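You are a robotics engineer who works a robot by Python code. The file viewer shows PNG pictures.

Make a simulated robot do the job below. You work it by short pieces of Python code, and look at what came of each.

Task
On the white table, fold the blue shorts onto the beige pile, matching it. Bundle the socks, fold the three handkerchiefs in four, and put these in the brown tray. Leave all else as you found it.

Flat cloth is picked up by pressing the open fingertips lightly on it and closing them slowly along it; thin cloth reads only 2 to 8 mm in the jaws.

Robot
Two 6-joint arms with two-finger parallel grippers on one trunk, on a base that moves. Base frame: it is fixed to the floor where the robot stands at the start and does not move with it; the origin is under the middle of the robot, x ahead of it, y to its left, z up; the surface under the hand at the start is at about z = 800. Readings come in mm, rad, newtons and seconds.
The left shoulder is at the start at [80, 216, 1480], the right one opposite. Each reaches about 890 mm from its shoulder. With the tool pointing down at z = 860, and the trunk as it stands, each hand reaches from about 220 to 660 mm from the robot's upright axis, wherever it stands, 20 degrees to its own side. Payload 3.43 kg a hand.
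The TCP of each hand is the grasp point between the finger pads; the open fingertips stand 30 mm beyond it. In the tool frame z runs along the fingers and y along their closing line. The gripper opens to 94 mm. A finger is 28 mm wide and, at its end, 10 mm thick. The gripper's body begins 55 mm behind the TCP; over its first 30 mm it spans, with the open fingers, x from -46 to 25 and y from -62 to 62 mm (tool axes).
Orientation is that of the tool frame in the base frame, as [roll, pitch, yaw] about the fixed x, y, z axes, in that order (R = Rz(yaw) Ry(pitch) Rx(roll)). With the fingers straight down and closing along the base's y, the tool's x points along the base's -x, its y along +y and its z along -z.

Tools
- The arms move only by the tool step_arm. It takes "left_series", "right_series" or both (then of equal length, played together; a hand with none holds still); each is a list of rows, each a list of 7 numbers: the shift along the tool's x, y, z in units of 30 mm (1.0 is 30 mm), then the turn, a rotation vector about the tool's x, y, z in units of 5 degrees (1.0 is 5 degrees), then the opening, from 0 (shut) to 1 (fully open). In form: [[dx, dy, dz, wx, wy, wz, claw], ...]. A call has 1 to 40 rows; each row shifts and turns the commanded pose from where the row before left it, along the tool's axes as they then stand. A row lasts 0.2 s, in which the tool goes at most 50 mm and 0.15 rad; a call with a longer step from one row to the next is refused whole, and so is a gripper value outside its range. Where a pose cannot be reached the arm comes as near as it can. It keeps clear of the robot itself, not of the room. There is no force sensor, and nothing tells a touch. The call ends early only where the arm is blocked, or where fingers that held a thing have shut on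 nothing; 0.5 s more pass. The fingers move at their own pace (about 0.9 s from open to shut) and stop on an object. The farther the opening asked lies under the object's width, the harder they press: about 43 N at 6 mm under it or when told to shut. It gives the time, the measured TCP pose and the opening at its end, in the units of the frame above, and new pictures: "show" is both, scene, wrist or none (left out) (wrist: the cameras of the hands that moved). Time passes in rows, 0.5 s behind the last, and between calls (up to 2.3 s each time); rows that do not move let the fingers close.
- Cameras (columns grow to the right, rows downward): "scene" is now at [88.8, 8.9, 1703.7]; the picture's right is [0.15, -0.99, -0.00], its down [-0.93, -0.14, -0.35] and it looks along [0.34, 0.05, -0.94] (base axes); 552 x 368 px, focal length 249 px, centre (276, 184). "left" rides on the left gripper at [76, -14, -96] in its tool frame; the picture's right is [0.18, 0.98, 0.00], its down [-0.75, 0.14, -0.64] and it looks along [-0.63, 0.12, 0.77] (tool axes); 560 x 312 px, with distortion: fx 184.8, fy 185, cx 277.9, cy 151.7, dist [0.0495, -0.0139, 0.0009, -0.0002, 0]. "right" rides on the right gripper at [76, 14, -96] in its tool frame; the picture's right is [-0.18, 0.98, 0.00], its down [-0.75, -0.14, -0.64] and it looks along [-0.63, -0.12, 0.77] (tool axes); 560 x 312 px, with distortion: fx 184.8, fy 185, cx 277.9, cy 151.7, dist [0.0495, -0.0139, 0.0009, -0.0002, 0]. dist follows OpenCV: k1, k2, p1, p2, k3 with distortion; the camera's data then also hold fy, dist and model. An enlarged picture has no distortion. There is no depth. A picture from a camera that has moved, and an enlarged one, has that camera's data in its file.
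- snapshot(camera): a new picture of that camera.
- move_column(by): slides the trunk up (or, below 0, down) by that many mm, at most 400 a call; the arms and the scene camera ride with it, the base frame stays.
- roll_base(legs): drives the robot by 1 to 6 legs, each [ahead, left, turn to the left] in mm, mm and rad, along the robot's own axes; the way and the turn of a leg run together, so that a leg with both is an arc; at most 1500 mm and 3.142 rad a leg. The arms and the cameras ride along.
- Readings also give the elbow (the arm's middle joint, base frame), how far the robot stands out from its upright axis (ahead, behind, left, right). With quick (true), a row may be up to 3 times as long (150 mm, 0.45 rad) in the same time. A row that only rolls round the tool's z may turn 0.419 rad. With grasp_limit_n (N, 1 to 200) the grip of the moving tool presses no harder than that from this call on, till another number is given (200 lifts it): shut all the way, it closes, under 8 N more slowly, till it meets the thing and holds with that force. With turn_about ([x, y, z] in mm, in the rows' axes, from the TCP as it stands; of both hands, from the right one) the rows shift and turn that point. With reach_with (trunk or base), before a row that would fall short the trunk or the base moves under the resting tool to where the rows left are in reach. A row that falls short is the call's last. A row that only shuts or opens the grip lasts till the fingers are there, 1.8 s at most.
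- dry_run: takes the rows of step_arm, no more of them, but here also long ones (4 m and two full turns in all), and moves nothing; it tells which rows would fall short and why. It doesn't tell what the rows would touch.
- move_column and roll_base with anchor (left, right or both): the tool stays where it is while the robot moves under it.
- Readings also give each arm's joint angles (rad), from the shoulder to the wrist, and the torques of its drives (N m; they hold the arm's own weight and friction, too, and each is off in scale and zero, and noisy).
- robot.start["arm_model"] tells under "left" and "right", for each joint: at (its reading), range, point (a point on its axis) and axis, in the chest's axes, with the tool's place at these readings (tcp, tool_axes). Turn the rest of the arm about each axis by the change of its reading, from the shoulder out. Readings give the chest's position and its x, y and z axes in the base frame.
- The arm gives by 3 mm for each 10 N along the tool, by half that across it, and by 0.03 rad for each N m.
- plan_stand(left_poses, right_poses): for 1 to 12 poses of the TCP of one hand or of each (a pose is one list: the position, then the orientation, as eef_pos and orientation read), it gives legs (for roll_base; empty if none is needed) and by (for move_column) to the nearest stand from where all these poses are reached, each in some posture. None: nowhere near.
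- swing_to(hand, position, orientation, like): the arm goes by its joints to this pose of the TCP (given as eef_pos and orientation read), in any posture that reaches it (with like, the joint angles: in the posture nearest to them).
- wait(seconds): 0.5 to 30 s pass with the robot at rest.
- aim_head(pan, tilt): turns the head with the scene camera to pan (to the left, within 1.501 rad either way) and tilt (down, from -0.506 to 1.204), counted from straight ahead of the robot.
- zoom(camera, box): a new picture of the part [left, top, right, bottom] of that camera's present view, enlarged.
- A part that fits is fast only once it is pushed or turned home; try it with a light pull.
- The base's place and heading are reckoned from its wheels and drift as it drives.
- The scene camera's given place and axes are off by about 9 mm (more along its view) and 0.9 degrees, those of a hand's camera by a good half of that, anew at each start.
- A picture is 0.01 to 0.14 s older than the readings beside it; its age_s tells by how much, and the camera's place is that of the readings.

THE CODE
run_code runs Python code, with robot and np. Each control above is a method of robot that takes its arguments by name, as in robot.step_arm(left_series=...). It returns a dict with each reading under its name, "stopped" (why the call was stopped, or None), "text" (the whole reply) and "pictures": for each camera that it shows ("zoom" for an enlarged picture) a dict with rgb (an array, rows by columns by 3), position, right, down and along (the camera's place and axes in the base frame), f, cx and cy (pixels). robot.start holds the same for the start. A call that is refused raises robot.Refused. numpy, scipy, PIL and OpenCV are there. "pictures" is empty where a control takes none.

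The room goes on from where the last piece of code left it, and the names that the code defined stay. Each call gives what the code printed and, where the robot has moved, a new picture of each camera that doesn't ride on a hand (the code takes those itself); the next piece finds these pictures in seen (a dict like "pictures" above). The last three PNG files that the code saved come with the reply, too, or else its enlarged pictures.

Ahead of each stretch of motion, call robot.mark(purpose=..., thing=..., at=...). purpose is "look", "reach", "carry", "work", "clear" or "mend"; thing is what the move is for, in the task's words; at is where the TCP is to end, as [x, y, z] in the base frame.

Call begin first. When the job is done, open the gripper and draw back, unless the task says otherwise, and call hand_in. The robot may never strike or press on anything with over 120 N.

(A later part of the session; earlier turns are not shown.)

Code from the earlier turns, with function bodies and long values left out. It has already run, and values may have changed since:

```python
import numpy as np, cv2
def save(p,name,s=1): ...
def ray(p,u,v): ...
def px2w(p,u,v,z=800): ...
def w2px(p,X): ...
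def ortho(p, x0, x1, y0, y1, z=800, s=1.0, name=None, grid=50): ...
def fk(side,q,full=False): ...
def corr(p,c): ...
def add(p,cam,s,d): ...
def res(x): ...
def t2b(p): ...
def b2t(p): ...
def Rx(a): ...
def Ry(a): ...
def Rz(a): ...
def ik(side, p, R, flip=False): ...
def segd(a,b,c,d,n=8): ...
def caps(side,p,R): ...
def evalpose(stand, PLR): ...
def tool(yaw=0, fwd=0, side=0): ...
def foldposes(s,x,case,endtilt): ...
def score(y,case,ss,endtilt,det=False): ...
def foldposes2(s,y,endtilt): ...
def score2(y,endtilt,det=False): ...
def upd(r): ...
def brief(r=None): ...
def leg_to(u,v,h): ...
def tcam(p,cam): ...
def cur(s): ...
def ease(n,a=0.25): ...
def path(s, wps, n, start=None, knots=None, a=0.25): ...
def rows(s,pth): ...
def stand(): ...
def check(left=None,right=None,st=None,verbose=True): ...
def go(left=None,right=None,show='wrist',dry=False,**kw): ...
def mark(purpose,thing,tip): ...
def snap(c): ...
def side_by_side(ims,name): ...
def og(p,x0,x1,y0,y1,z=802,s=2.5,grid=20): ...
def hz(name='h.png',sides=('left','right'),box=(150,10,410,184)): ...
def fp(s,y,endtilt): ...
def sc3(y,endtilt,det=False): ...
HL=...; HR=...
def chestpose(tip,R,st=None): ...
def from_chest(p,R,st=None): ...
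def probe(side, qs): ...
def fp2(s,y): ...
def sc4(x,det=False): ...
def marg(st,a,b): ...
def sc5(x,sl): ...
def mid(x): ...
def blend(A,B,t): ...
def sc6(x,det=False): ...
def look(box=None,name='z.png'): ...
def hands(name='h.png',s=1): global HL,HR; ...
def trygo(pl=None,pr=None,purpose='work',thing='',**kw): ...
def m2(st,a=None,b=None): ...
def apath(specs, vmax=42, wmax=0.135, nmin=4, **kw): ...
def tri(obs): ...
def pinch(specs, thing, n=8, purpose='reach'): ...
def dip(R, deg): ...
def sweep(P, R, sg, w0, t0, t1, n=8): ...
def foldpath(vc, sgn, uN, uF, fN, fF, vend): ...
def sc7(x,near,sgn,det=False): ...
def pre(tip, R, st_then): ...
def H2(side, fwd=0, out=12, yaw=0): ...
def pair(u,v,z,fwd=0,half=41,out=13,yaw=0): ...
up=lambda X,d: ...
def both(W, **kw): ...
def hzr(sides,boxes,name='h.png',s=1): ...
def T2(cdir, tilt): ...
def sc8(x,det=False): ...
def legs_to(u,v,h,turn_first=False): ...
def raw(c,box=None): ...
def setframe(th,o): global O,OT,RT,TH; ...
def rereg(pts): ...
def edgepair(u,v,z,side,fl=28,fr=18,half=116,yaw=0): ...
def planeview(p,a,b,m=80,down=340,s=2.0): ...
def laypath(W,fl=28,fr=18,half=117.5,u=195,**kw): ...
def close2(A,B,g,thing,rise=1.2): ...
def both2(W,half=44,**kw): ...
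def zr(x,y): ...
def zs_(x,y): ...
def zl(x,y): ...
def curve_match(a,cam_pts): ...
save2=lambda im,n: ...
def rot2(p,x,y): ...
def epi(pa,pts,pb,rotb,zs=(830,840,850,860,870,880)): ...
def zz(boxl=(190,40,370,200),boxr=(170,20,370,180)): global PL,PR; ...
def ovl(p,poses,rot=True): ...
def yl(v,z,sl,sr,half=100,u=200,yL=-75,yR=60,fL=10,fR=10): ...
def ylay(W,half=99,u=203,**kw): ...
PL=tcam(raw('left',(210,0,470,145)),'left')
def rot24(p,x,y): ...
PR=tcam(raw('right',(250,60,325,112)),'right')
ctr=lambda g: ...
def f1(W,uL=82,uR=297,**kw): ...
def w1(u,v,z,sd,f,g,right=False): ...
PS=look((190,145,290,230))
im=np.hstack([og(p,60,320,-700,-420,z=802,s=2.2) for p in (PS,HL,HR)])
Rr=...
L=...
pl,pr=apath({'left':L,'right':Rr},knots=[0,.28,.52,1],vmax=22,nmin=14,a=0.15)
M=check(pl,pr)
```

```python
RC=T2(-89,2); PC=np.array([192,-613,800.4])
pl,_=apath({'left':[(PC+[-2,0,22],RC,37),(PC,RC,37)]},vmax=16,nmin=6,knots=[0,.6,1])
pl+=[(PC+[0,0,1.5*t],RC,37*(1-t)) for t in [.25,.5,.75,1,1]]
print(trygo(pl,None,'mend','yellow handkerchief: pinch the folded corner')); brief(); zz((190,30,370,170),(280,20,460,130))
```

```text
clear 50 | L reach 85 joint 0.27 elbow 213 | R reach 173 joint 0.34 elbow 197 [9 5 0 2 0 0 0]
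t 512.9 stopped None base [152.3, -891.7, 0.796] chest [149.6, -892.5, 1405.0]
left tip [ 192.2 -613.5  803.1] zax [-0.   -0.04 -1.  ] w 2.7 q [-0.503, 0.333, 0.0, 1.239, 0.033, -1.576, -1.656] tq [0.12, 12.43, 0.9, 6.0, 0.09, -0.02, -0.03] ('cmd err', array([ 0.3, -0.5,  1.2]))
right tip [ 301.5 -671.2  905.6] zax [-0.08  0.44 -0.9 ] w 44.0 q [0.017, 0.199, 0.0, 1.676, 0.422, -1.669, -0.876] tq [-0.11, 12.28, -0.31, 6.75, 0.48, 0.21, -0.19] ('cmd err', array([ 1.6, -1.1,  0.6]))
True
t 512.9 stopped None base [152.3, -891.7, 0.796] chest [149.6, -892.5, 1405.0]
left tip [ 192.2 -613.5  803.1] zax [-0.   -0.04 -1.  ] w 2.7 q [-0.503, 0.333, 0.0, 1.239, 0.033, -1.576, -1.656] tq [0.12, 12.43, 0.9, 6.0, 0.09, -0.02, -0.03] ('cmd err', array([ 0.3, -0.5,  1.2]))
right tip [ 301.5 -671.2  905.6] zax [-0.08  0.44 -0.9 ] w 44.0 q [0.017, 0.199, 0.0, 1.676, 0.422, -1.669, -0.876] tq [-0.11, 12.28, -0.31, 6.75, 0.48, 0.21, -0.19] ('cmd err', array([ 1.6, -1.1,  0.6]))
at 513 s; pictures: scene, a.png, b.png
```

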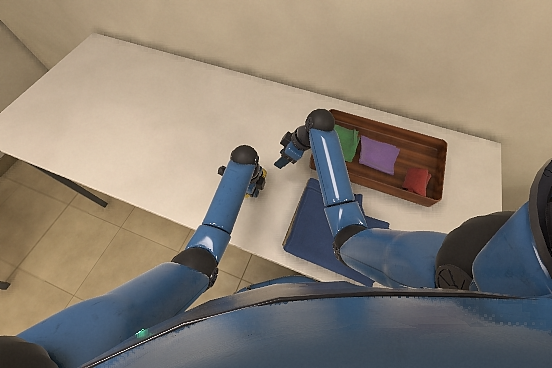

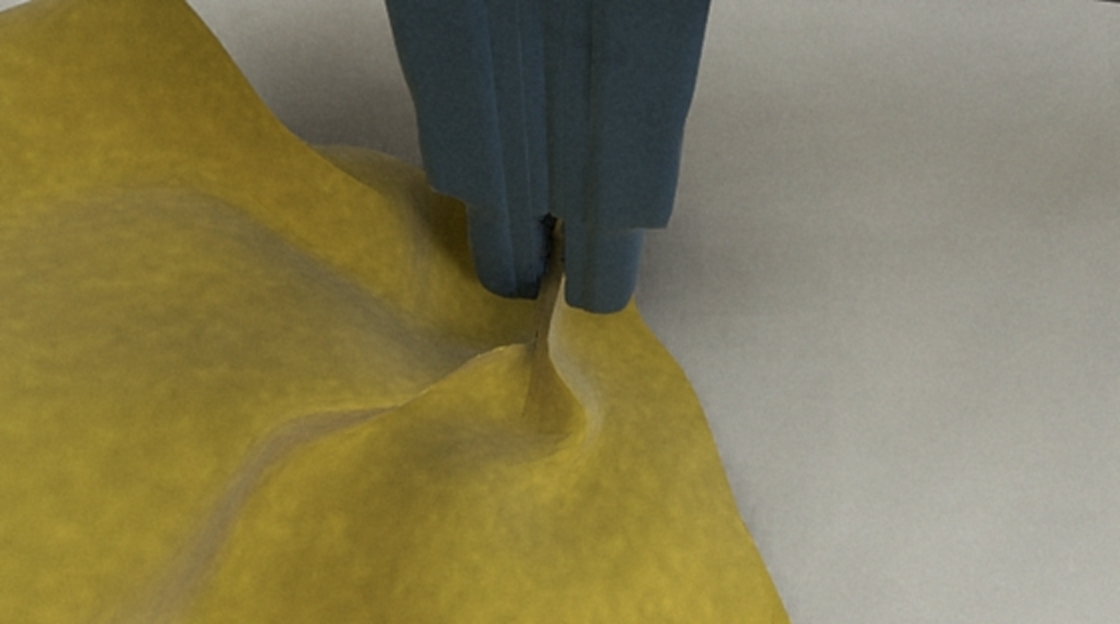

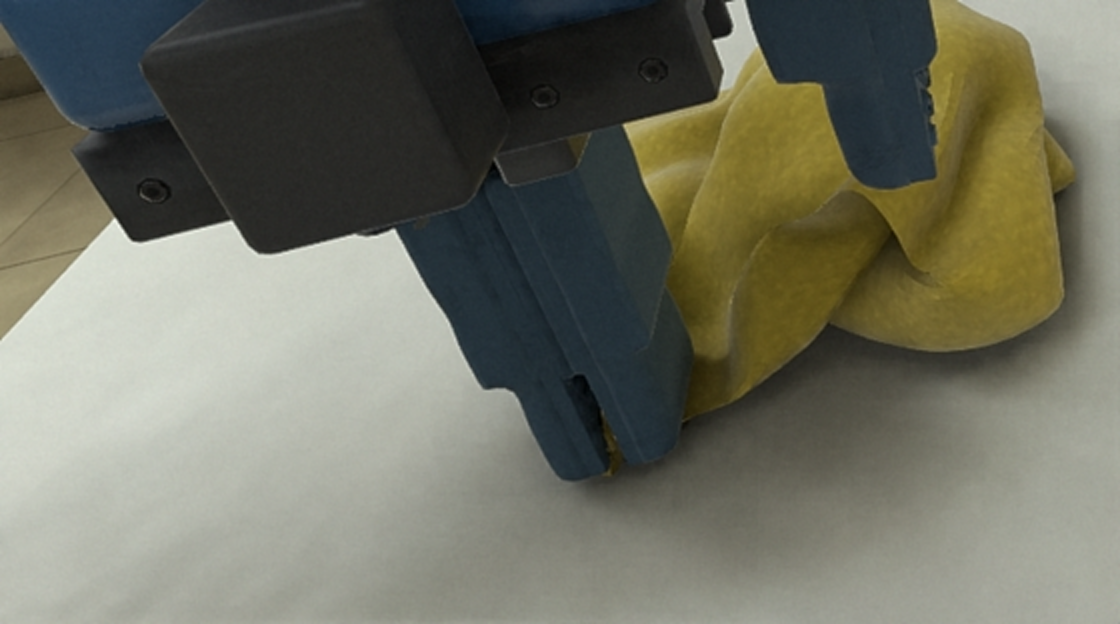

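```python
L=[(np.array([192,-610,850.]),tool(-89,3,0),0),(np.array([190,-570,975.]),tool(-88,18,10),0),(np.array([180,-520,1088.]),tool(-88,30,18),0)]
Rr=[(np.array([300,-675,905.]),H2('right',-5,27),46),(np.array([262,-668,898.]),H2('right',0,35),54),(np.array([190,-622,885.]),H2('right',2,45),60)]
pl,pr=apath({'left':L,'right':Rr},knots=[0,.2,.6,1],vmax=28,nmin=14,a=0.25)
M=check(pl,pr)
if M[:,[2,5]].min()>0.0 and M[:,0].min()>12:
    print(trygo(pl,pr,'mend','yellow handkerchief: let the strip hang out')); brief(); hands(); zz((140,0,420,156),(130,20,430,187)); PS=look((170,110,300,230))
```

```text
clear 51 | L reach 89 joint 0.14 elbow 197 | R reach 173 joint 0.34 elbow 181 [ 0  0 15  9  0  0 12]
clear 51 | L reach 89 joint 0.14 elbow 197 | R reach 173 joint 0.34 elbow 181 [ 0  0 15  9  0  0 12]
t 516.6 stopped None base [152.3, -891.8, 0.796] chest [149.4, -892.6, 1405.0]
left tip [ 180.2 -520.2 1088.6] zax [ 0.5   0.27 -0.82] w 2.7 q [-0.401, 0.225, 0.0, 2.231, -0.171, -1.869, -1.922] tq [0.12, 10.67, 0.93, 5.29, -0.33, 0.8, 0.09] ('cmd err', array([ 0.2, -0.3,  0.6]))
right tip [ 191.6 -623.   885.3] zax [ 0.03  0.71 -0.71] w 58.0 q [-0.187, -0.134, 0.0, 1.854, 0.55, -1.147, -0.873] tq [-0.45, 7.31, -0.42, 7.03, 0.68, 0.63, -0.21] ('cmd err', array([ 1.5, -1. ,  0.3]))
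True
t 516.6 stopped None base [152.3, -891.8, 0.796] chest [149.4, -892.6, 1405.0]
left tip [ 180.2 -520.2 1088.6] zax [ 0.5   0.27 -0.82] w 2.7 q [-0.401, 0.225, 0.0, 2.231, -0.171, -1.869, -1.922] tq [0.12, 10.67, 0.93, 5.29, -0.33, 0.8, 0.09] ('cmd err', array([ 0.2, -0.3,  0.6]))
right tip [ 191.6 -623.   885.3] zax [ 0.03  0.71 -0.71] w 58.0 q [-0.187, -0.134, 0.0, 1.854, 0.55, -1.147, -0.873] tq [-0.45, 7.31, -0.42, 7.03, 0.68, 0.63, -0.21] ('cmd err', array([ 1.5, -1. ,  0.3]))
at 518 s; pictures: scene, a.png, b.png, z.png
```

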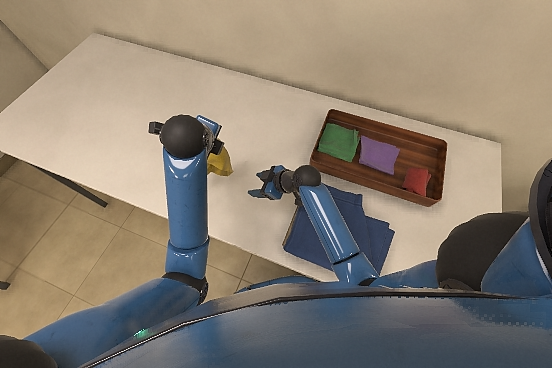

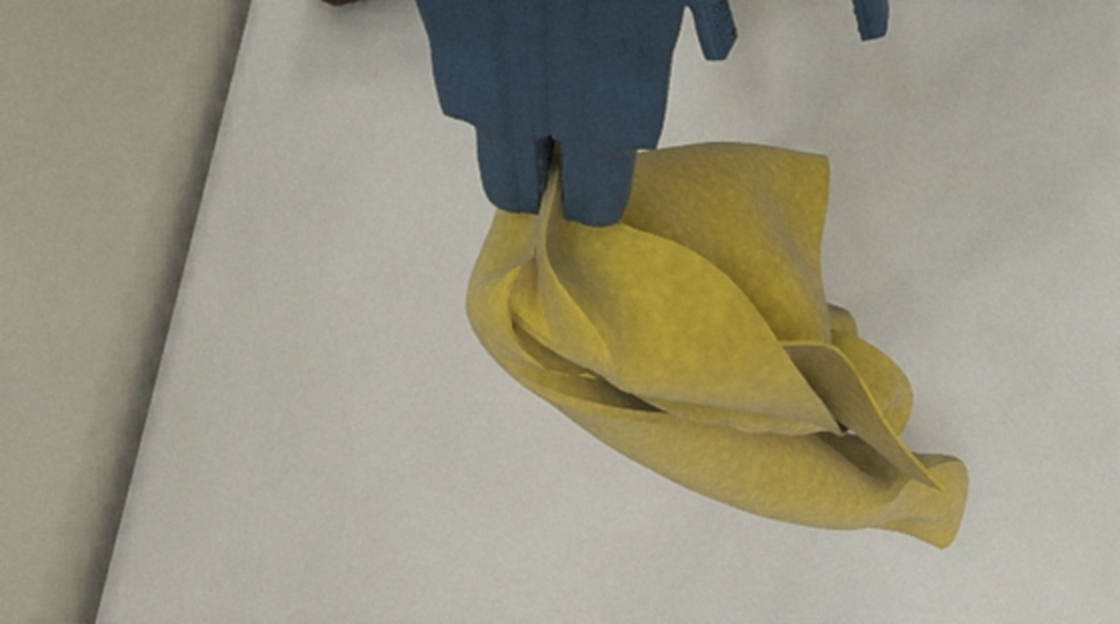

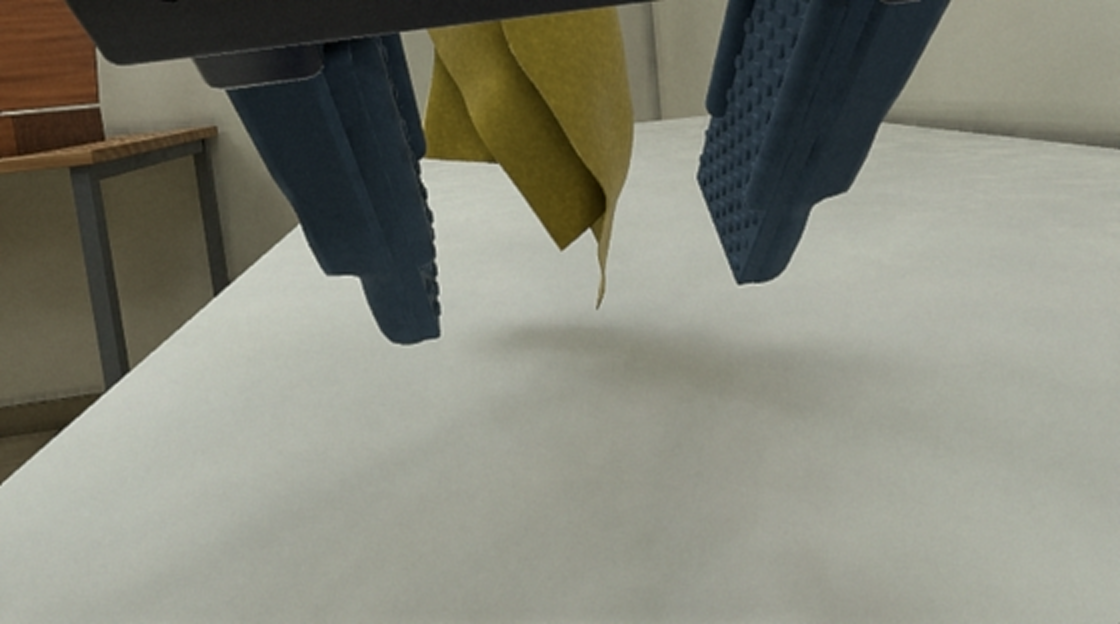

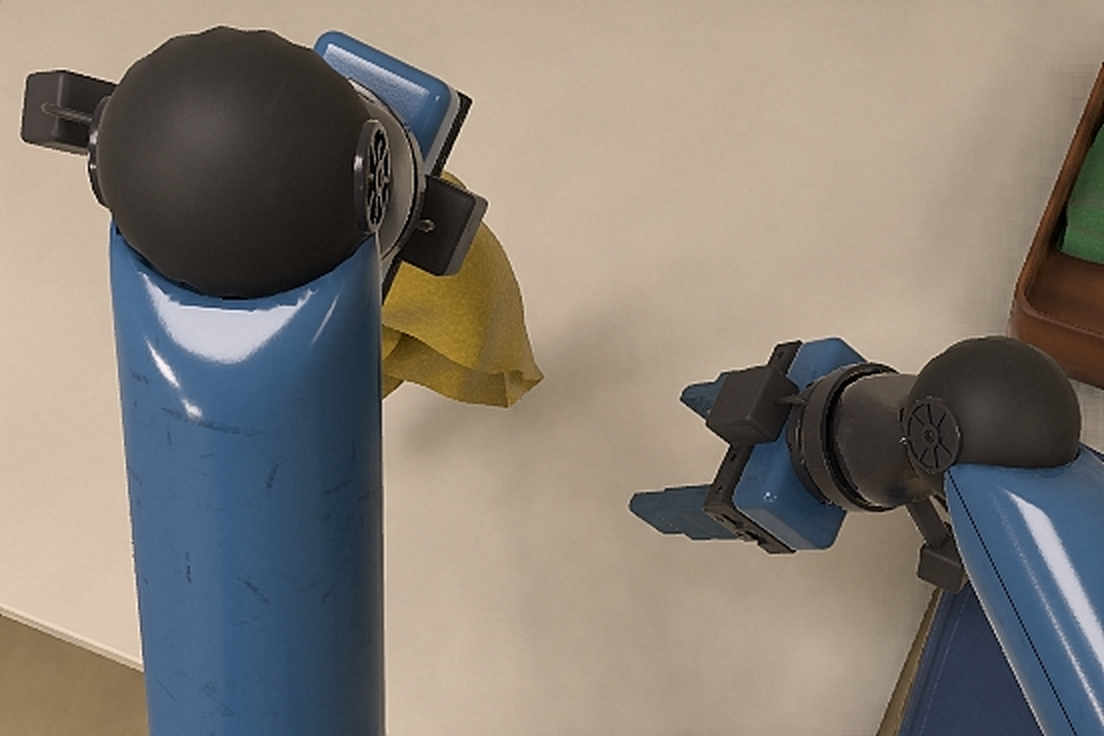

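```python
zz((165,40,285,130),(235,110,335,200)); PS=look((205,140,245,185))
```

```text
at 518 s; pictures: a.png, b.png, z.png
```

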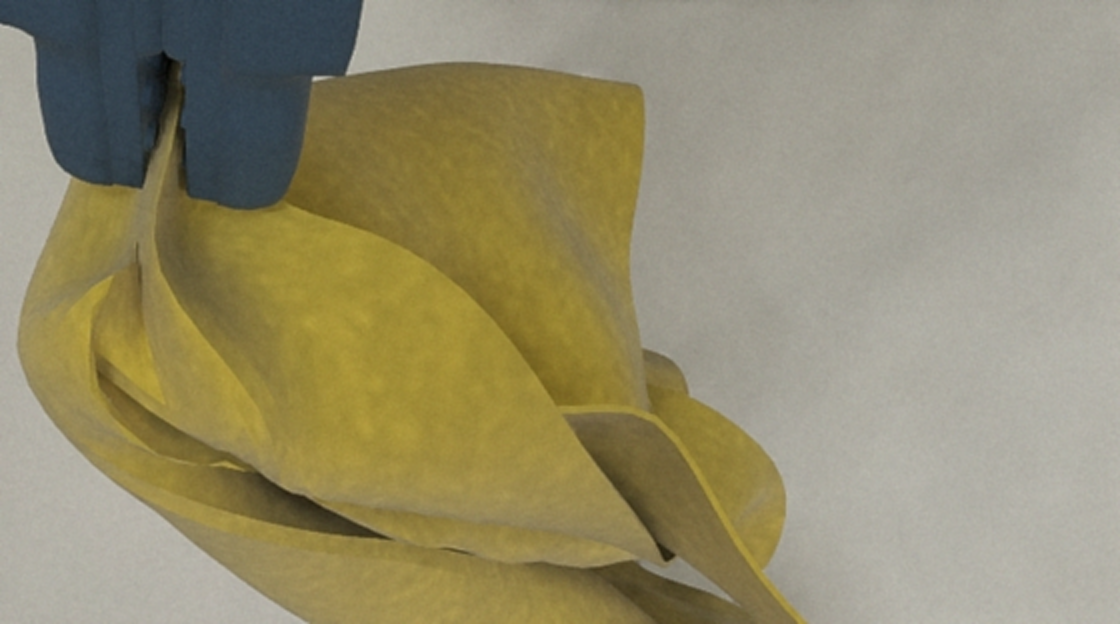

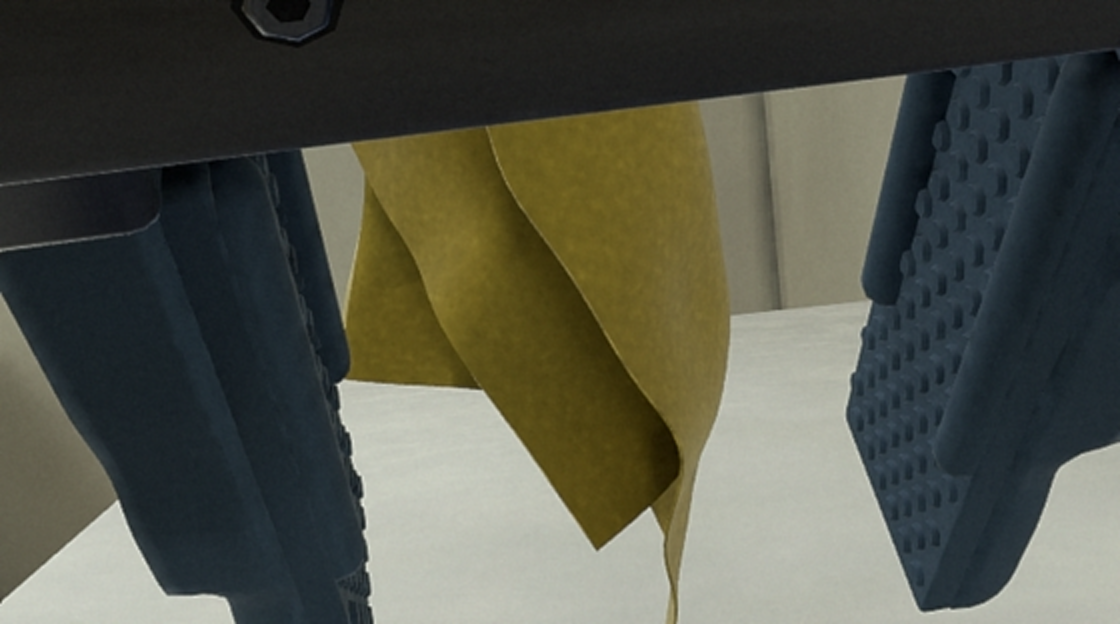

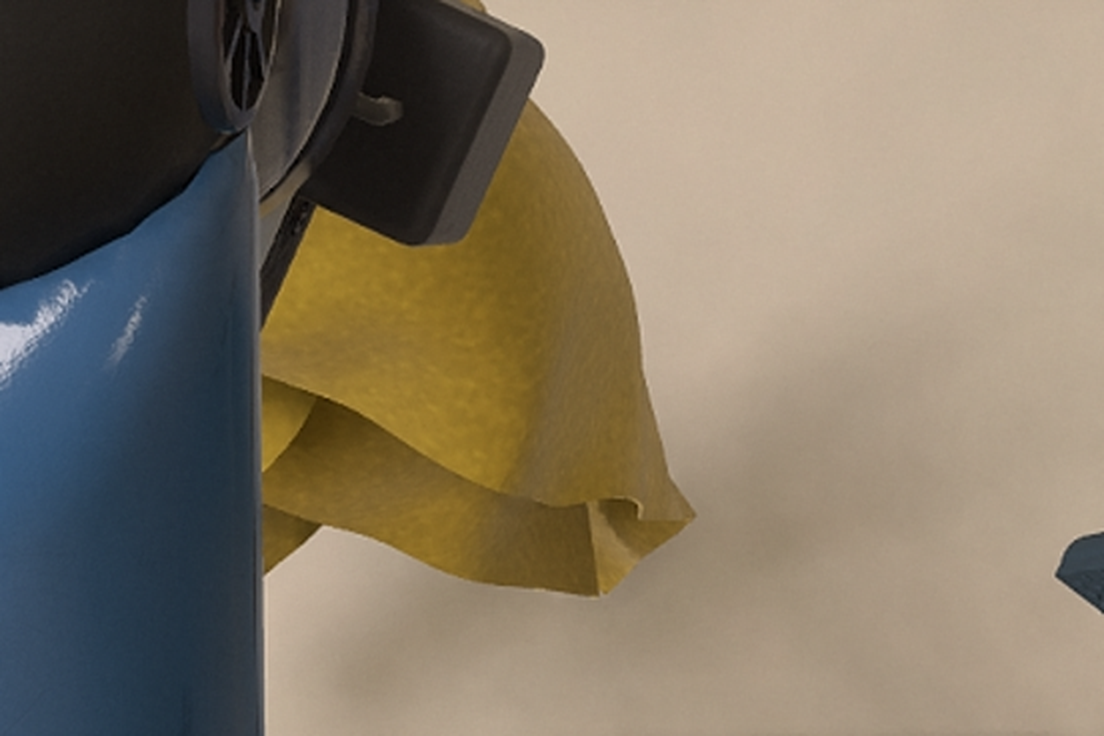

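```python
HLs,HRs=snap('left'),snap('right')
PLw=tcam(raw('left',(140,0,420,156)),'left'); PRw=tcam(raw('right',(130,20,430,187)),'right')
def tr(obs):
    X=tri(obs); return X.round().tolist(),[round(float(np.linalg.norm(np.cross(X-p['position'],ray(p,x,y)/np.linalg.norm(ray(p,x,y))))),1) for p,x,y in obs]
Sp={'s1':(PS,695/2,517/2),'s2':(PS,600/2,597/2)}
Rp={'r1':(PRw,*rot2(PRw,598,308)),'r2':(PR,*rot2(PR,597,548)),'r3':(PR,*rot2(PR,345,380)),'r4':(PR,*rot2(PR,680,470))}
Lp={'l1':(PLw,*rot2(PLw,828,157)),'l2':(PLw,*rot2(PLw,943,547)),'l3':(PLw,*rot2(PLw,938,488)),'l4':(PLw,*rot2(PLw,840,432)),'l5':(PLw,*rot2(PLw,845,308))}
for G,H in ((Sp,Rp),(Sp,Lp),(Rp,Lp)):
    for a_,x in G.items():
        for b_,y in H.items():
            X,e=tr([x,y])
            if max(e)<6: print(a_,b_,X,e)
print(PLw['position'],PRw['position'])
PS2=look((180,105,260,185))
```

```text
s1 r4 [217.0, -529.0, 872.0] [0.3, 0.3]
s2 r1 [214.0, -499.0, 825.0] [1.6, 1.6]
s2 r2 [201.0, -511.0, 854.0] [0.7, 0.7]
s2 l1 [164.0, -548.0, 941.0] [1.3, 1.3]
r3 l2 [150.0, -431.0, 885.0] [1.7, 1.7]
r3 l3 [151.0, -447.0, 887.0] [0.6, 0.6]
[ 100.64156055 -481.9156063  1205.3226413 ] [ 175.38644398 -765.09931679  920.85624597]
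at 518 s; pictures: z.png
```

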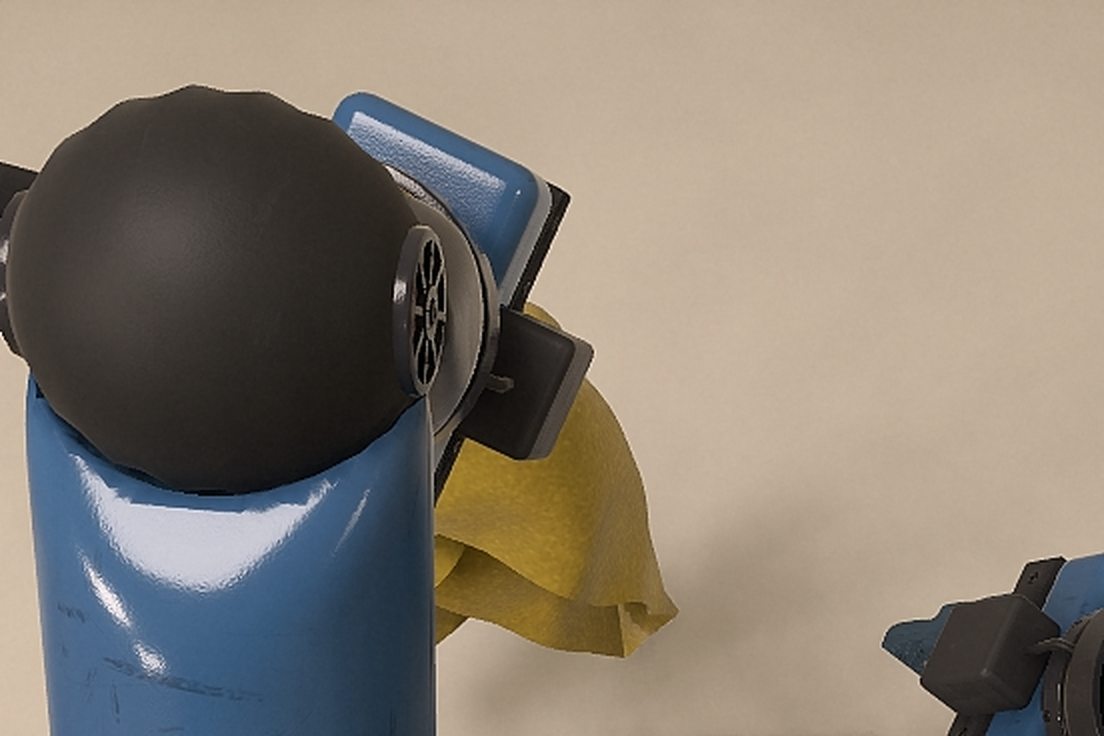

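```python
st=stand()
for dz in (0,90):
  s2=(st[0],st[1],st[2],st[3]+dz)
  for p,R in [((200,-520,1080),tool(-88,30,-30)),((240,-520,1080),tool(-88,25,-30)),((240,-520,1080),T2(-75,40)),((240,-520,1080),T2(-60,42)),((270,-520,1080),T2(-70,40)),((220,-500,1080),T2(-65,45))]:
    print(dz,p,m2(s2,(np.array(p,float),R),(np.array([p[0]+10,-600,865.]),H2('right',0,45))))
```

```text
0 (200, -520, 1080) cl 193 l reach 229 joint 0.08 elb 220 q[-0.03  0.36  1.91  0.75 -1.92 -1.58] | r reach 177 joint 0.79 elb 182 q[-0.18 -0.04  1.69  0.59 -1.11 -0.9 ]
0 (240, -520, 1080) cl 195 l reach 182 joint 0.07 elb 244 q[-0.08  0.5   1.72  0.7  -1.94 -1.59] | r reach 157 joint 0.86 elb 185 q[-0.11  0.04  1.6   0.63 -1.15 -0.97]
0 (240, -520, 1080) cl 202 l reach 112 joint -0.10 elb 285 q[-0.08  0.67  1.38  0.8  -2.1  -1.43] | r reach 157 joint 0.86 elb 185 q[-0.11  0.04  1.6   0.63 -1.15 -0.97]
0 (240, -520, 1080) cl 200 l reach 148 joint 0.02 elb 259 q[-0.05  0.57  1.56  0.82 -1.99 -1.2 ] | r reach 157 joint 0.86 elb 185 q[-0.11  0.04  1.6   0.63 -1.15 -0.97]
0 (270, -520, 1080) cl 201 l reach 99 joint -0.00 elb 295 q[-0.1   0.71  1.31  0.78 -2.01 -1.38] | r reach 140 joint 0.84 elb 189 q[-0.06  0.11  1.53  0.65 -1.17 -1.03]
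0 (220, -500, 1080) cl 215 l reach 136 joint -0.04 elb 262 q[ 0.01  0.58  1.5   0.9  -2.05 -1.3 ] | r reach 167 joint 0.83 elb 183 q[-0.14 -0.    1.65  0.61 -1.13 -0.94]
90 (200, -520, 1080) cl 193 l reach 192 joint 0.28 elb 294 q[-0.03  0.25  1.76  0.7  -1.73 -1.76] | r reach 108 joint 0.79 elb 273 q[-0.18  0.    1.36  0.7  -0.88 -1.11]
90 (240, -520, 1080) cl 195 l reach 150 joint 0.26 elb 316 q[-0.08  0.4   1.57  0.66 -1.75 -1.75] | r reach 90 joint 0.86 elb 278 q[-0.11  0.09  1.26  0.74 -0.92 -1.19]
90 (240, -520, 1080) cl 202 l reach 82 joint 0.08 elb 358 q[-0.08  0.61  1.21  0.72 -1.93 -1.61] | r reach 90 joint 0.86 elb 278 q[-0.11  0.09  1.26  0.74 -0.92 -1.19]
90 (240, -520, 1080) cl 200 l reach 116 joint 0.19 elb 332 q[-0.05  0.48  1.4   0.76 -1.82 -1.38] | r reach 90 joint 0.86 elb 278 q[-0.11  0.09  1.26  0.74 -0.92 -1.19]
90 (270, -520, 1080) cl 201 l reach 70 joint 0.17 elb 369 q[-0.1   0.65  1.13  0.72 -1.84 -1.55] | r reach 75 joint 0.91 elb 284 q[-0.06  0.16  1.17  0.76 -0.94 -1.25]
90 (220, -500, 1080) cl 215 l reach 104 joint 0.12 elb 336 q[ 0.01  0.51  1.34  0.82 -1.89 -1.5 ] | r reach 99 joint 0.83 elb 275 q[-0.14  0.05  1.31  0.72 -0.9  -1.15]
at 518 s; pictures: none, as the robot has not moved
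```

```python
pl,_=apath({'left':[(np.array([196,-518,1087.]),tool(-88,36,-6),0),(np.array([210,-516,1086.]),tool(-88,33,-32),0)]},vmax=20,wmax=0.11,nmin=8,a=0.3)
M=check(pl,None)
if M[:,[2,5]].min()>0.0 and M[:,0].min()>12:
    print(trygo(pl,None,'mend','yellow handkerchief: untwist the hanging strip')); brief(); hands(); zz((140,0,420,156),(130,20,430,187)); PS=look((180,100,270,190))
```

```text
clear 162 | L reach 225 joint 0.13 elbow 200 | R reach 215 joint 0.71 elbow 181 [ 0 10  8  0  0  0  0]
clear 162 | L reach 225 joint 0.13 elbow 200 | R reach 215 joint 0.71 elbow 181 [ 0 10  8  0  0  0  0]
t 521.1 stopped None base [152.3, -891.8, 0.796] chest [149.7, -892.3, 1405.0]
left tip [ 211.  -516.4 1085.8] zax [ 0.54 -0.45 -0.71] w 2.7 q [-0.012, 0.368, 0.0, 1.89, 0.784, -1.873, -1.566] tq [0.16, 13.83, 1.17, 6.13, 0.53, 0.67, 0.01] ('cmd err', array([ 1. , -0.3, -0.1]))
right tip [ 191.8 -622.9  885.1] zax [ 0.03  0.71 -0.71] w 58.0 q [-0.187, -0.133, 0.0, 1.854, 0.55, -1.148, -0.874] tq [-0.23, 6.85, -0.43, 7.25, 0.56, 0.59, -0.17] ('cmd err', array([ 1.8, -0.9,  0.1]))
True
t 521.1 stopped None base [152.3, -891.8, 0.796] chest [149.7, -892.3, 1405.0]
left tip [ 211.  -516.4 1085.8] zax [ 0.54 -0.45 -0.71] w 2.7 q [-0.012, 0.368, 0.0, 1.89, 0.784, -1.873, -1.566] tq [0.16, 13.83, 1.17, 6.13, 0.53, 0.67, 0.01] ('cmd err', array([ 1. , -0.3, -0.1]))
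right tip [ 191.8 -622.9  885.1] zax [ 0.03  0.71 -0.71] w 58.0 q [-0.187, -0.133, 0.0, 1.854, 0.55, -1.148, -0.874] tq [-0.23, 6.85, -0.43, 7.25, 0.56, 0.59, -0.17] ('cmd err', array([ 1.8, -0.9,  0.1]))
at 522 s; pictures: scene, a.png, b.png, z.png
```

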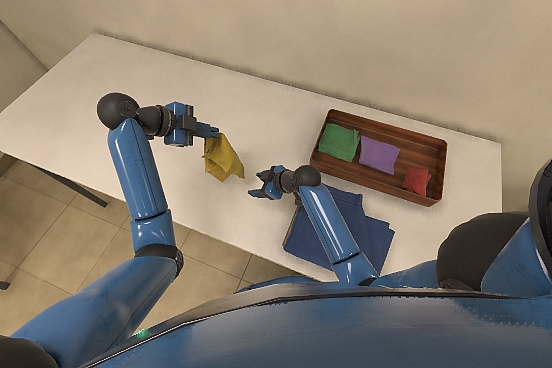

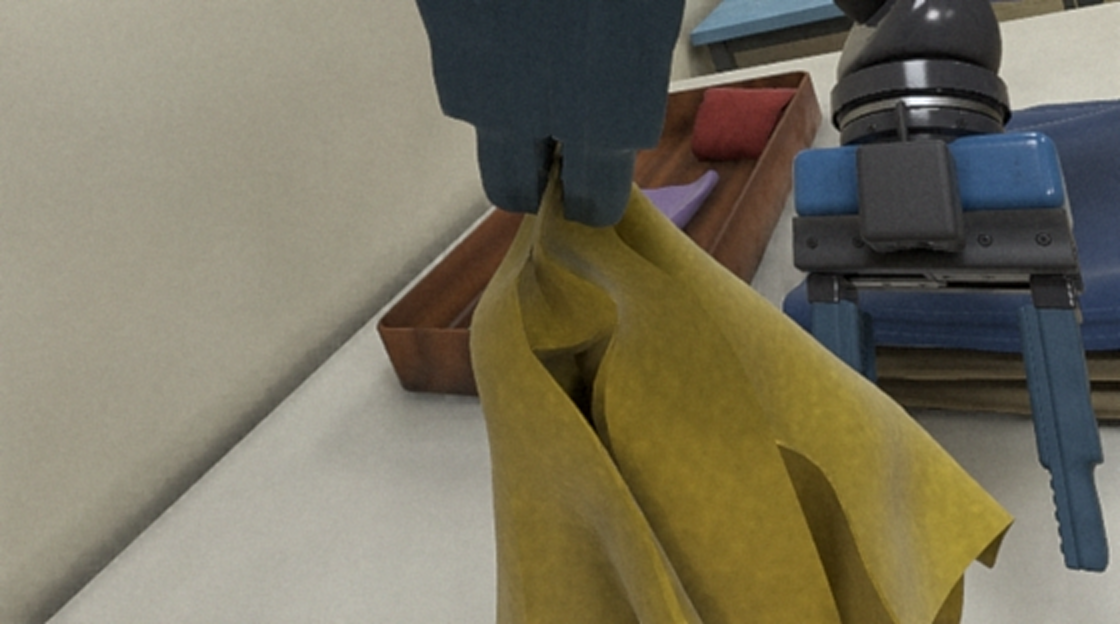

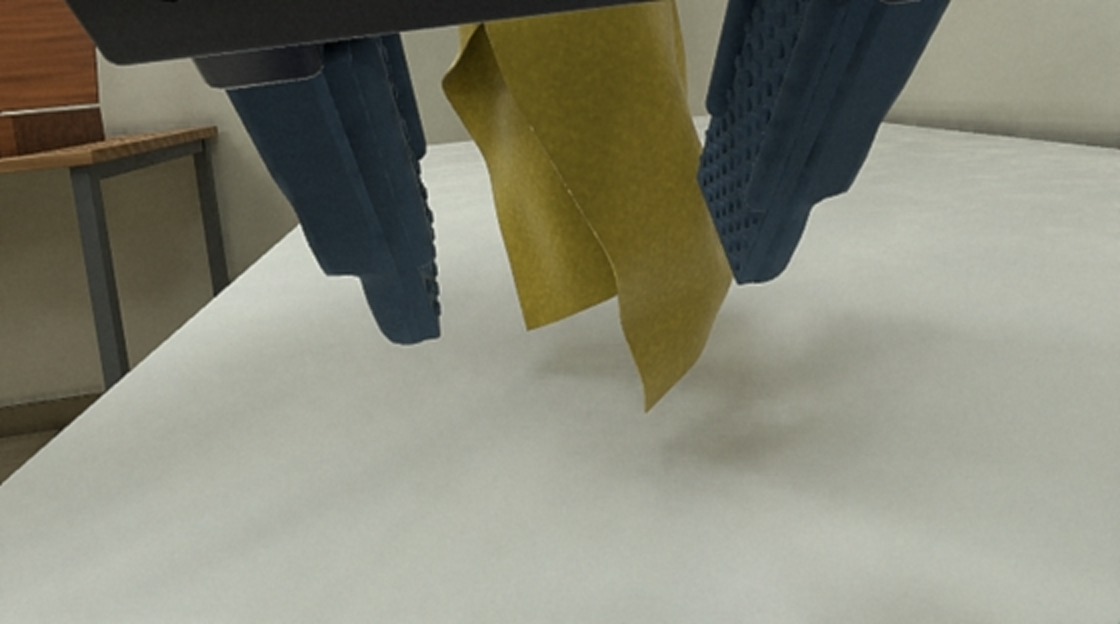

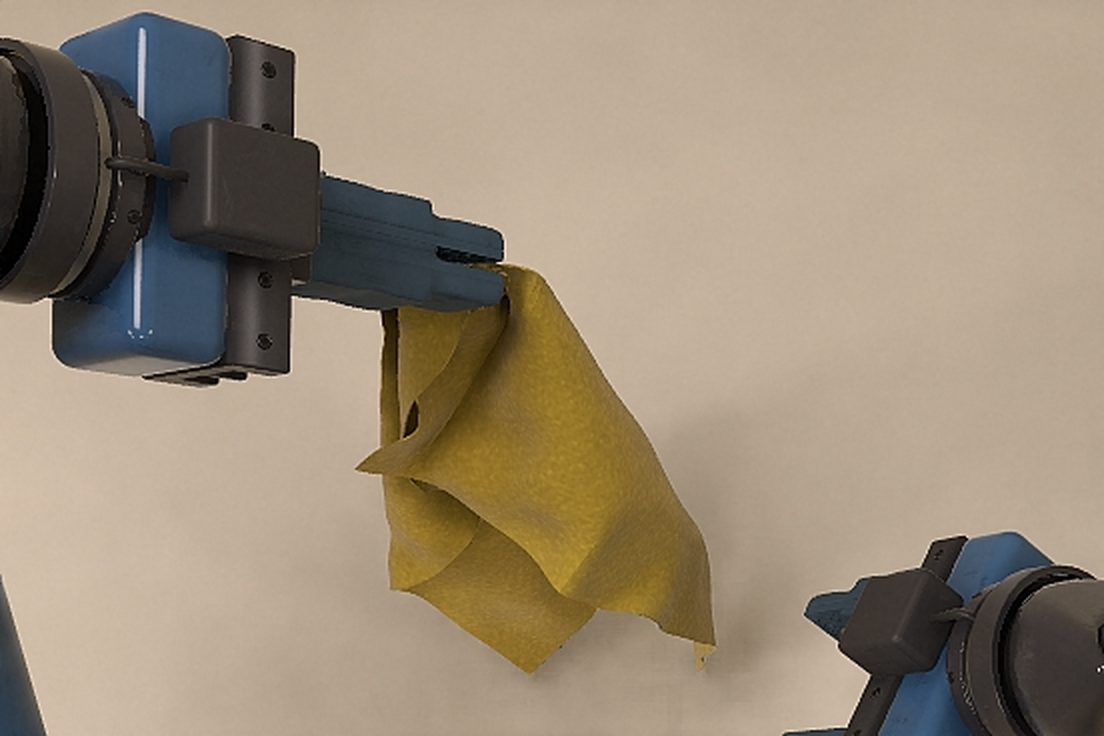

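```python
print('Y3',tr([(PS,703/2,668/2),(PR,*rot2(PR,647,410))]),'Y2',tr([(PS,530/2,672/2),(PR,*rot2(PR,528,330))]),'knee',tr([(PS,560/2,595/2),(PL,*rot2(PL,1013,520))]))
st=stand(); Rp_=(np.array([330,-800,960.]),H2('right',10,20))
for p,R in [((90,-500,1085),tool(-88,36,-20)),((110,-510,1020),tool(-88,28,-15)),((180,-540,950),tool(-20,15,-5)),((250,-570,880),tool(50,8,0)),((300,-590,815),tool(80,6,0)),((280,-640,815),tool(60,6,0))]:
    print(p,m2(st,(np.array(p,float),R),Rp_))
```

```text
Y3 ([219.0, -558.0, 812.0], [0.1, 0.1]) Y2 ([187.0, -487.0, 817.0], [0.3, 0.3]) knee ([158.0, -549.0, 972.0], [1.0, 1.0])
(90, -500, 1085) cl 311 l reach 337 joint 0.01 elb 190 q[ 0.16  0.12  2.3   0.73 -2.   -1.73] | r reach 269 joint 0.19 elb 185 q[ 0.23  0.05  2.06  0.27 -1.81 -1.12]
(110, -510, 1020) cl 311 l reach 297 joint 0.08 elb 188 q[ 0.02  0.09  2.16  0.51 -1.93 -1.83] | r reach 269 joint 0.19 elb 185 q[ 0.23  0.05  2.06  0.27 -1.81 -1.12]
(180, -540, 950) cl 229 l reach 208 joint 0.18 elb 201 q[-0.28  0.23  1.82  0.17 -1.83 -0.6 ] | r reach 269 joint 0.19 elb 185 q[ 0.23  0.05  2.06  0.27 -1.81 -1.12]
(250, -570, 880) cl 162 l reach 104 joint 0.39 elb 230 q[-0.44  0.42  1.34  0.02 -1.62  0.71] | r reach 269 joint 0.19 elb 185 q[ 0.23  0.05  2.06  0.27 -1.81 -1.12]
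(300, -590, 815) cl 125 l reach 24 joint 0.48 elb 279 q[-0.49  0.65  0.75  0.01 -1.3   1.28] | r reach 269 joint 0.19 elb 185 q[ 0.23  0.05  2.06  0.27 -1.81 -1.12]
(280, -640, 815) cl 104 l reach 44 joint 0.39 elb 254 q[-0.58  0.54  0.94  0.   -1.38  1.02] | r reach 269 joint 0.19 elb 185 q[ 0.23  0.05  2.06  0.27 -1.81 -1.12]
at 522 s; pictures: none, as the robot has not moved
```

```python
L=[(np.array([140,-492,1098.]),tool(-84,40,-20),0),(np.array([82,-474,1088.]),tool(-78,43,-10),0),(np.array([100,-480,1040.]),tool(-72,34,-8),0),(np.array([150,-500,985.]),tool(-50,24,-5),0)]
Rr=[(np.array([205,-655,892.]),H2('right',3,42),58),(np.array([235,-690,900.]),H2('right',4,38),56),(np.array([250,-700,905.]),H2('right',5,35),56),(np.array([260,-705,908.]),H2('right',5,33),56)]
pl,pr=apath({'left':L,'right':Rr},knots=[0,.24,.48,.7,1],vmax=20,nmin=14,a=0.2)
M=check(pl,pr)
if M[:,[2,5]].min()>0.0 and M[:,0].min()>12:
    print(trygo(pl,pr,'mend','yellow handkerchief: lay the strip lengthwise')); brief(); hands(); PS=look((175,125,285,235))
```

```text
clear 198 | L reach 230 joint 0.11 elbow 185 | R reach 216 joint 0.52 elbow 181 [ 0  0  6  9  0 19 12]
clear 198 | L reach 230 joint 0.11 elbow 185 | R reach 216 joint 0.52 elbow 181 [ 0  0  6  9  0 19 12]
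t 526.9 stopped None base [152.3, -891.8, 0.796] chest [149.6, -892.4, 1405.1]
left tip [ 151.3 -500.4  984.9] zax [ 0.41 -0.08 -0.91] w 2.7 q [-0.129, 0.147, 0.0, 2.018, 0.267, -1.81, -1.222] tq [0.71, 10.46, 0.89, 6.2, 0.21, 0.44, 0.0] ('cmd err', array([ 1.2, -0.5, -0.1]))
right tip [ 261.5 -705.8  908.8] zax [ 0.08  0.54 -0.84] w 58.0 q [0.037, -0.068, 0.0, 1.958, 0.429, -1.494, -0.97] tq [0.1, 7.97, -0.42, 6.97, 0.48, 0.37, -0.16] ('cmd err', array([ 1.4, -0.8,  0.8]))
True
t 526.9 stopped None base [152.3, -891.8, 0.796] chest [149.6, -892.4, 1405.1]
left tip [ 151.3 -500.4  984.9] zax [ 0.41 -0.08 -0.91] w 2.7 q [-0.129, 0.147, 0.0, 2.018, 0.267, -1.81, -1.222] tq [0.71, 10.46, 0.89, 6.2, 0.21, 0.44, 0.0] ('cmd err', array([ 1.2, -0.5, -0.1]))
right tip [ 261.5 -705.8  908.8] zax [ 0.08  0.54 -0.84] w 58.0 q [0.037, -0.068, 0.0, 1.958, 0.429, -1.494, -0.97] tq [0.1, 7.97, -0.42, 6.97, 0.48, 0.37, -0.16] ('cmd err', array([ 1.4, -0.8,  0.8]))
at 527 s; pictures: scene, h.png, z.png
```

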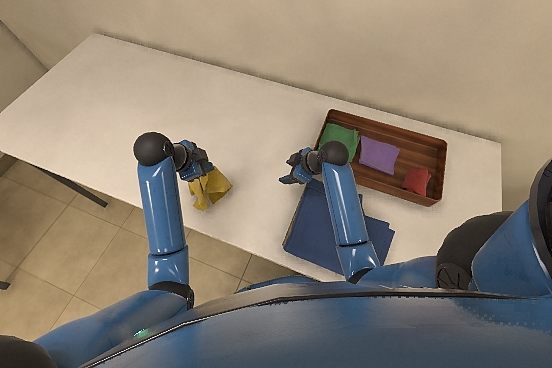

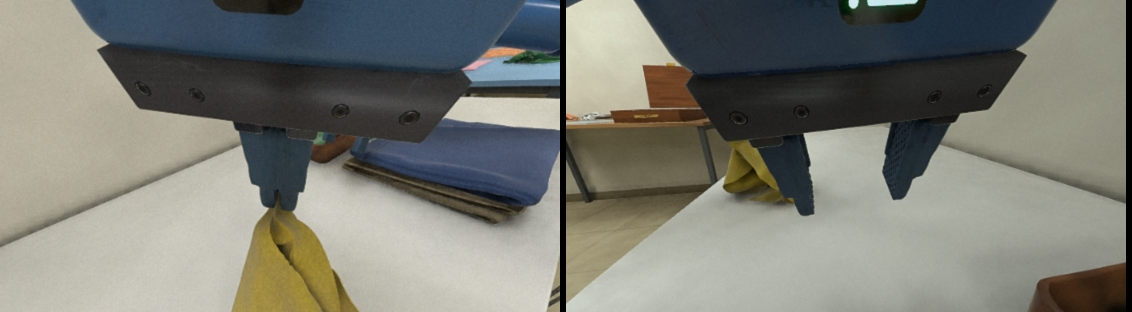

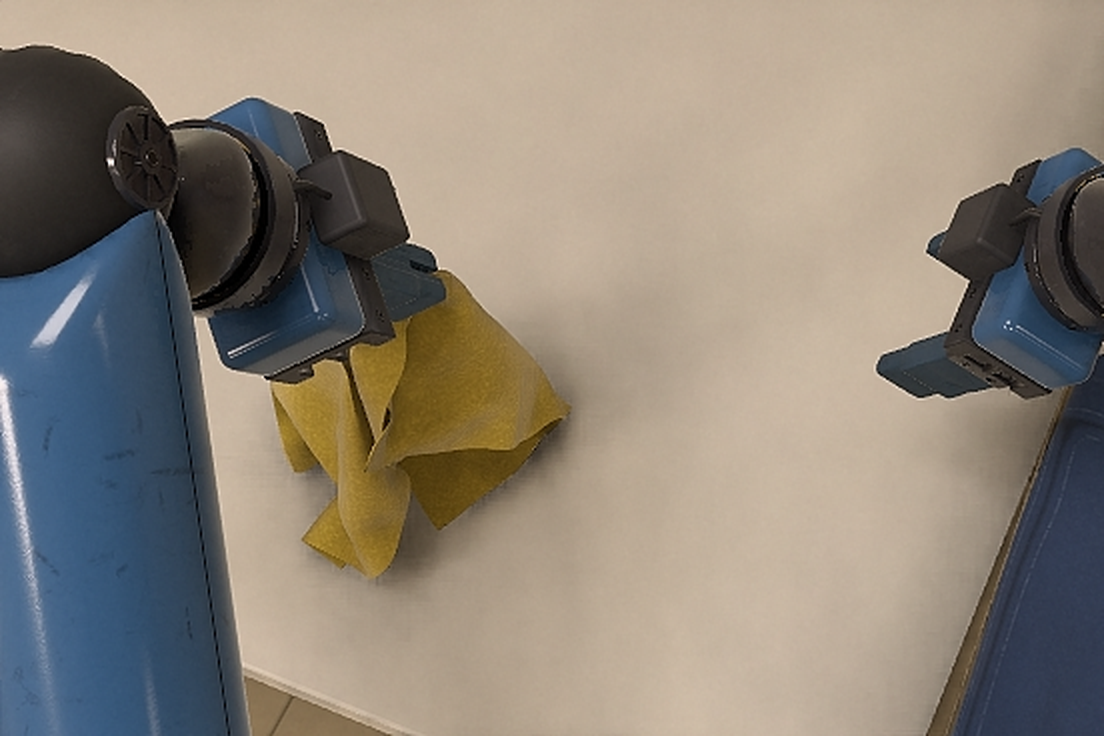

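```python
PS=look((195,160,240,215)); PR=tcam(raw('right',(310,95,420,185)),'right'); save2(cv2.resize(np.ascontiguousarray(PR['rgb'][::-1,::-1]),None,fx=2,fy=2,interpolation=cv2.INTER_CUBIC),'b.png')
PL=tcam(raw('left',(170,0,370,112)),'left'); save2(cv2.resize(np.ascontiguousarray(PL['rgb'][::-1,::-1]),None,fx=2,fy=2,interpolation=cv2.INTER_CUBIC),'a.png')
```

```text
at 527 s; pictures: z.png, b.png, a.png
```

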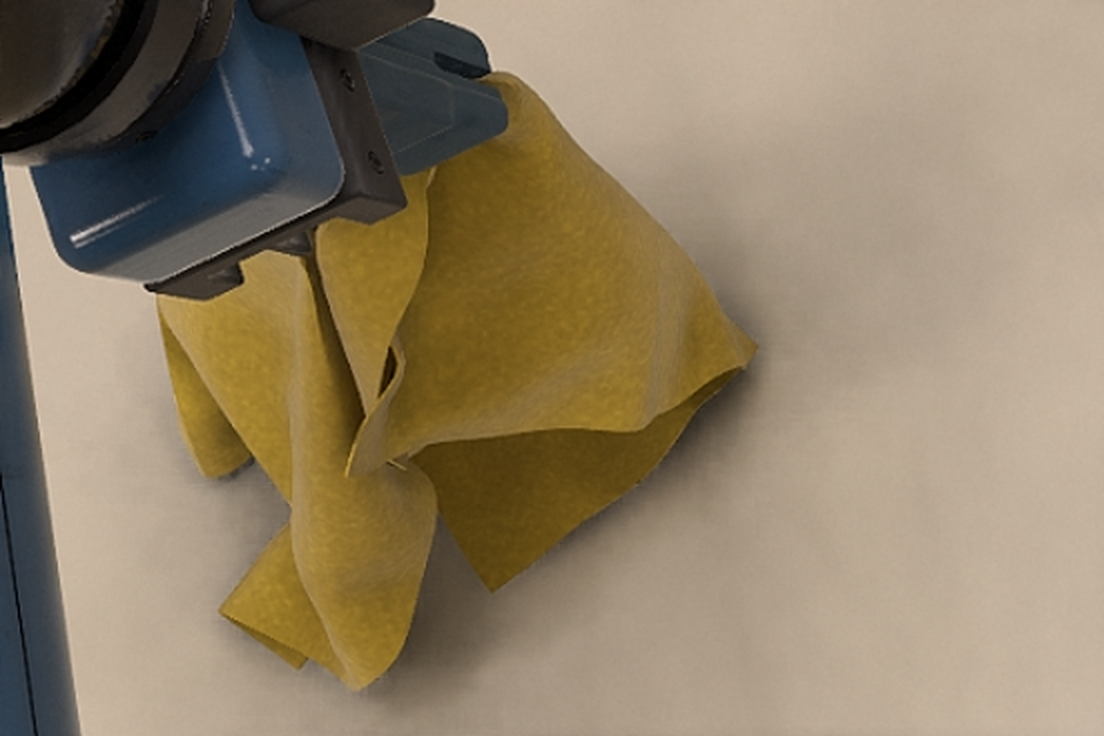

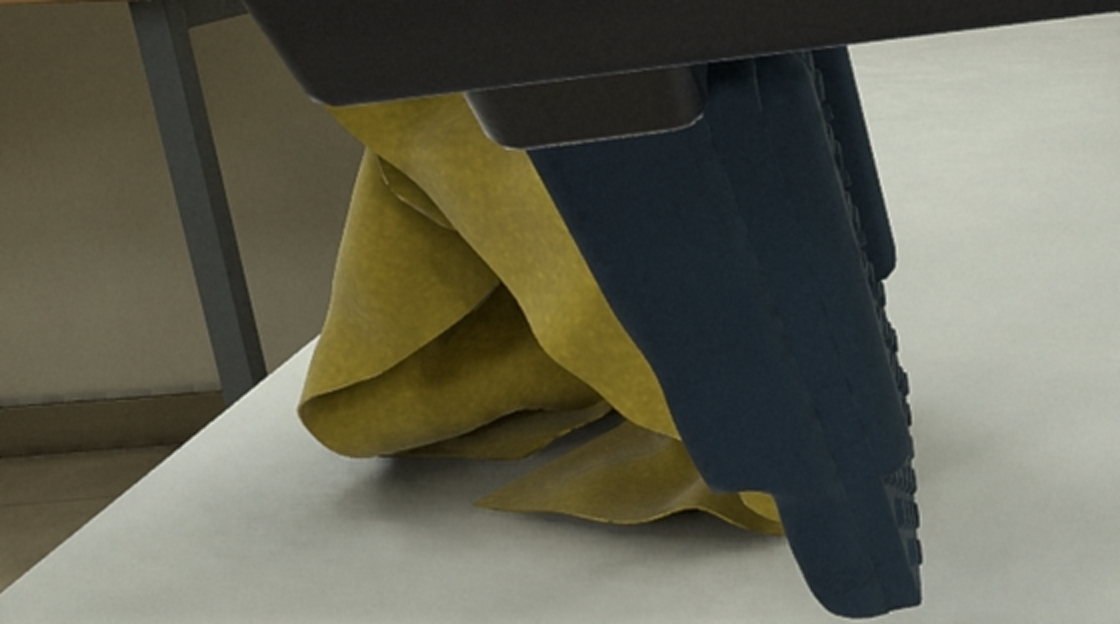

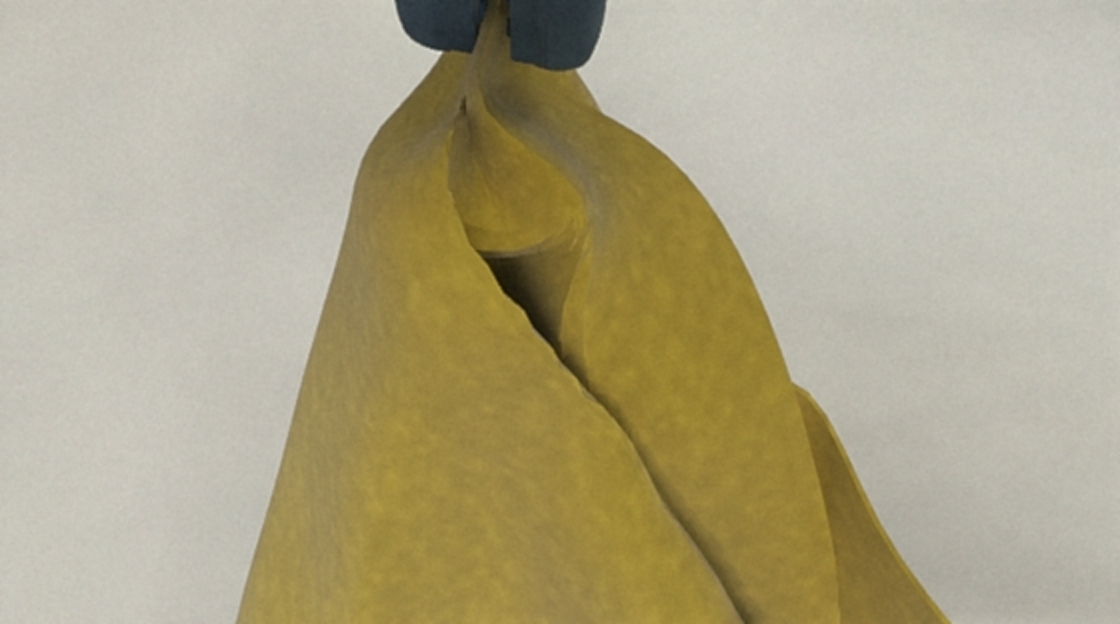

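```python
L=[(np.array([222,-535,915.]),tool(5,16,-2),0),(np.array([275,-566,858.]),tool(48,11,0),0),(np.array([300,-580,826.]),tool(66,10,0),0)]
Rr=[(np.array([240,-740,925.]),H2('right',8,30),56),(np.array([215,-765,935.]),H2('right',10,28),56),(np.array([200,-775,940.]),H2('right',10,26),56)]
pl,pr=apath({'left':L,'right':Rr},knots=[0,.42,.78,1],vmax=20,wmax=0.14,nmin=12,a=0.15)
M=check(pl,pr)
if M[:,[2,5]].min()>0.0 and M[:,0].min()>12:
    print(trygo(pl,pr,'mend','yellow handkerchief: lay the strip lengthwise')); brief(); hands(); PS=look((185,135,295,235))
```

```text
clear 109 | L reach 41 joint 0.20 elbow 192 | R reach 243 joint 0.27 elbow 181 [14 18  0  0  0 18  3]
clear 109 | L reach 41 joint 0.20 elbow 192 | R reach 243 joint 0.27 elbow 181 [14 18  0  0  0 18  3]
t 531.3 stopped None base [152.3, -891.7, 0.796] chest [149.8, -892.4, 1405.0]
left tip [ 301.  -580.4  826. ] zax [ 0.18  0.   -0.98] w 2.7 q [-0.471, 0.571, 0.0, 0.918, 0.023, -1.314, 1.012] tq [0.77, 17.26, 1.2, 6.18, 0.07, 0.08, 0.01] ('cmd err', array([ 1. , -0.5, -0. ]))
right tip [ 201.5 -776.3  940.5] zax [ 0.16  0.44 -0.88] w 58.0 q [0.023, -0.297, 0.0, 2.304, 0.284, -1.602, -0.967] tq [-0.07, 3.91, -0.23, 6.54, 0.34, 0.47, -0.18] ('cmd err', array([ 1.5, -1.4,  0.4]))
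True
t 531.3 stopped None base [152.3, -891.7, 0.796] chest [149.8, -892.4, 1405.0]
left tip [ 301.  -580.4  826. ] zax [ 0.18  0.   -0.98] w 2.7 q [-0.471, 0.571, 0.0, 0.918, 0.023, -1.314, 1.012] tq [0.77, 17.26, 1.2, 6.18, 0.07, 0.08, 0.01] ('cmd err', array([ 1. , -0.5, -0. ]))
right tip [ 201.5 -776.3  940.5] zax [ 0.16  0.44 -0.88] w 58.0 q [0.023, -0.297, 0.0, 2.304, 0.284, -1.602, -0.967] tq [-0.07, 3.91, -0.23, 6.54, 0.34, 0.47, -0.18] ('cmd err', array([ 1.5, -1.4,  0.4]))
at 531 s; pictures: scene, h.png, z.png
```

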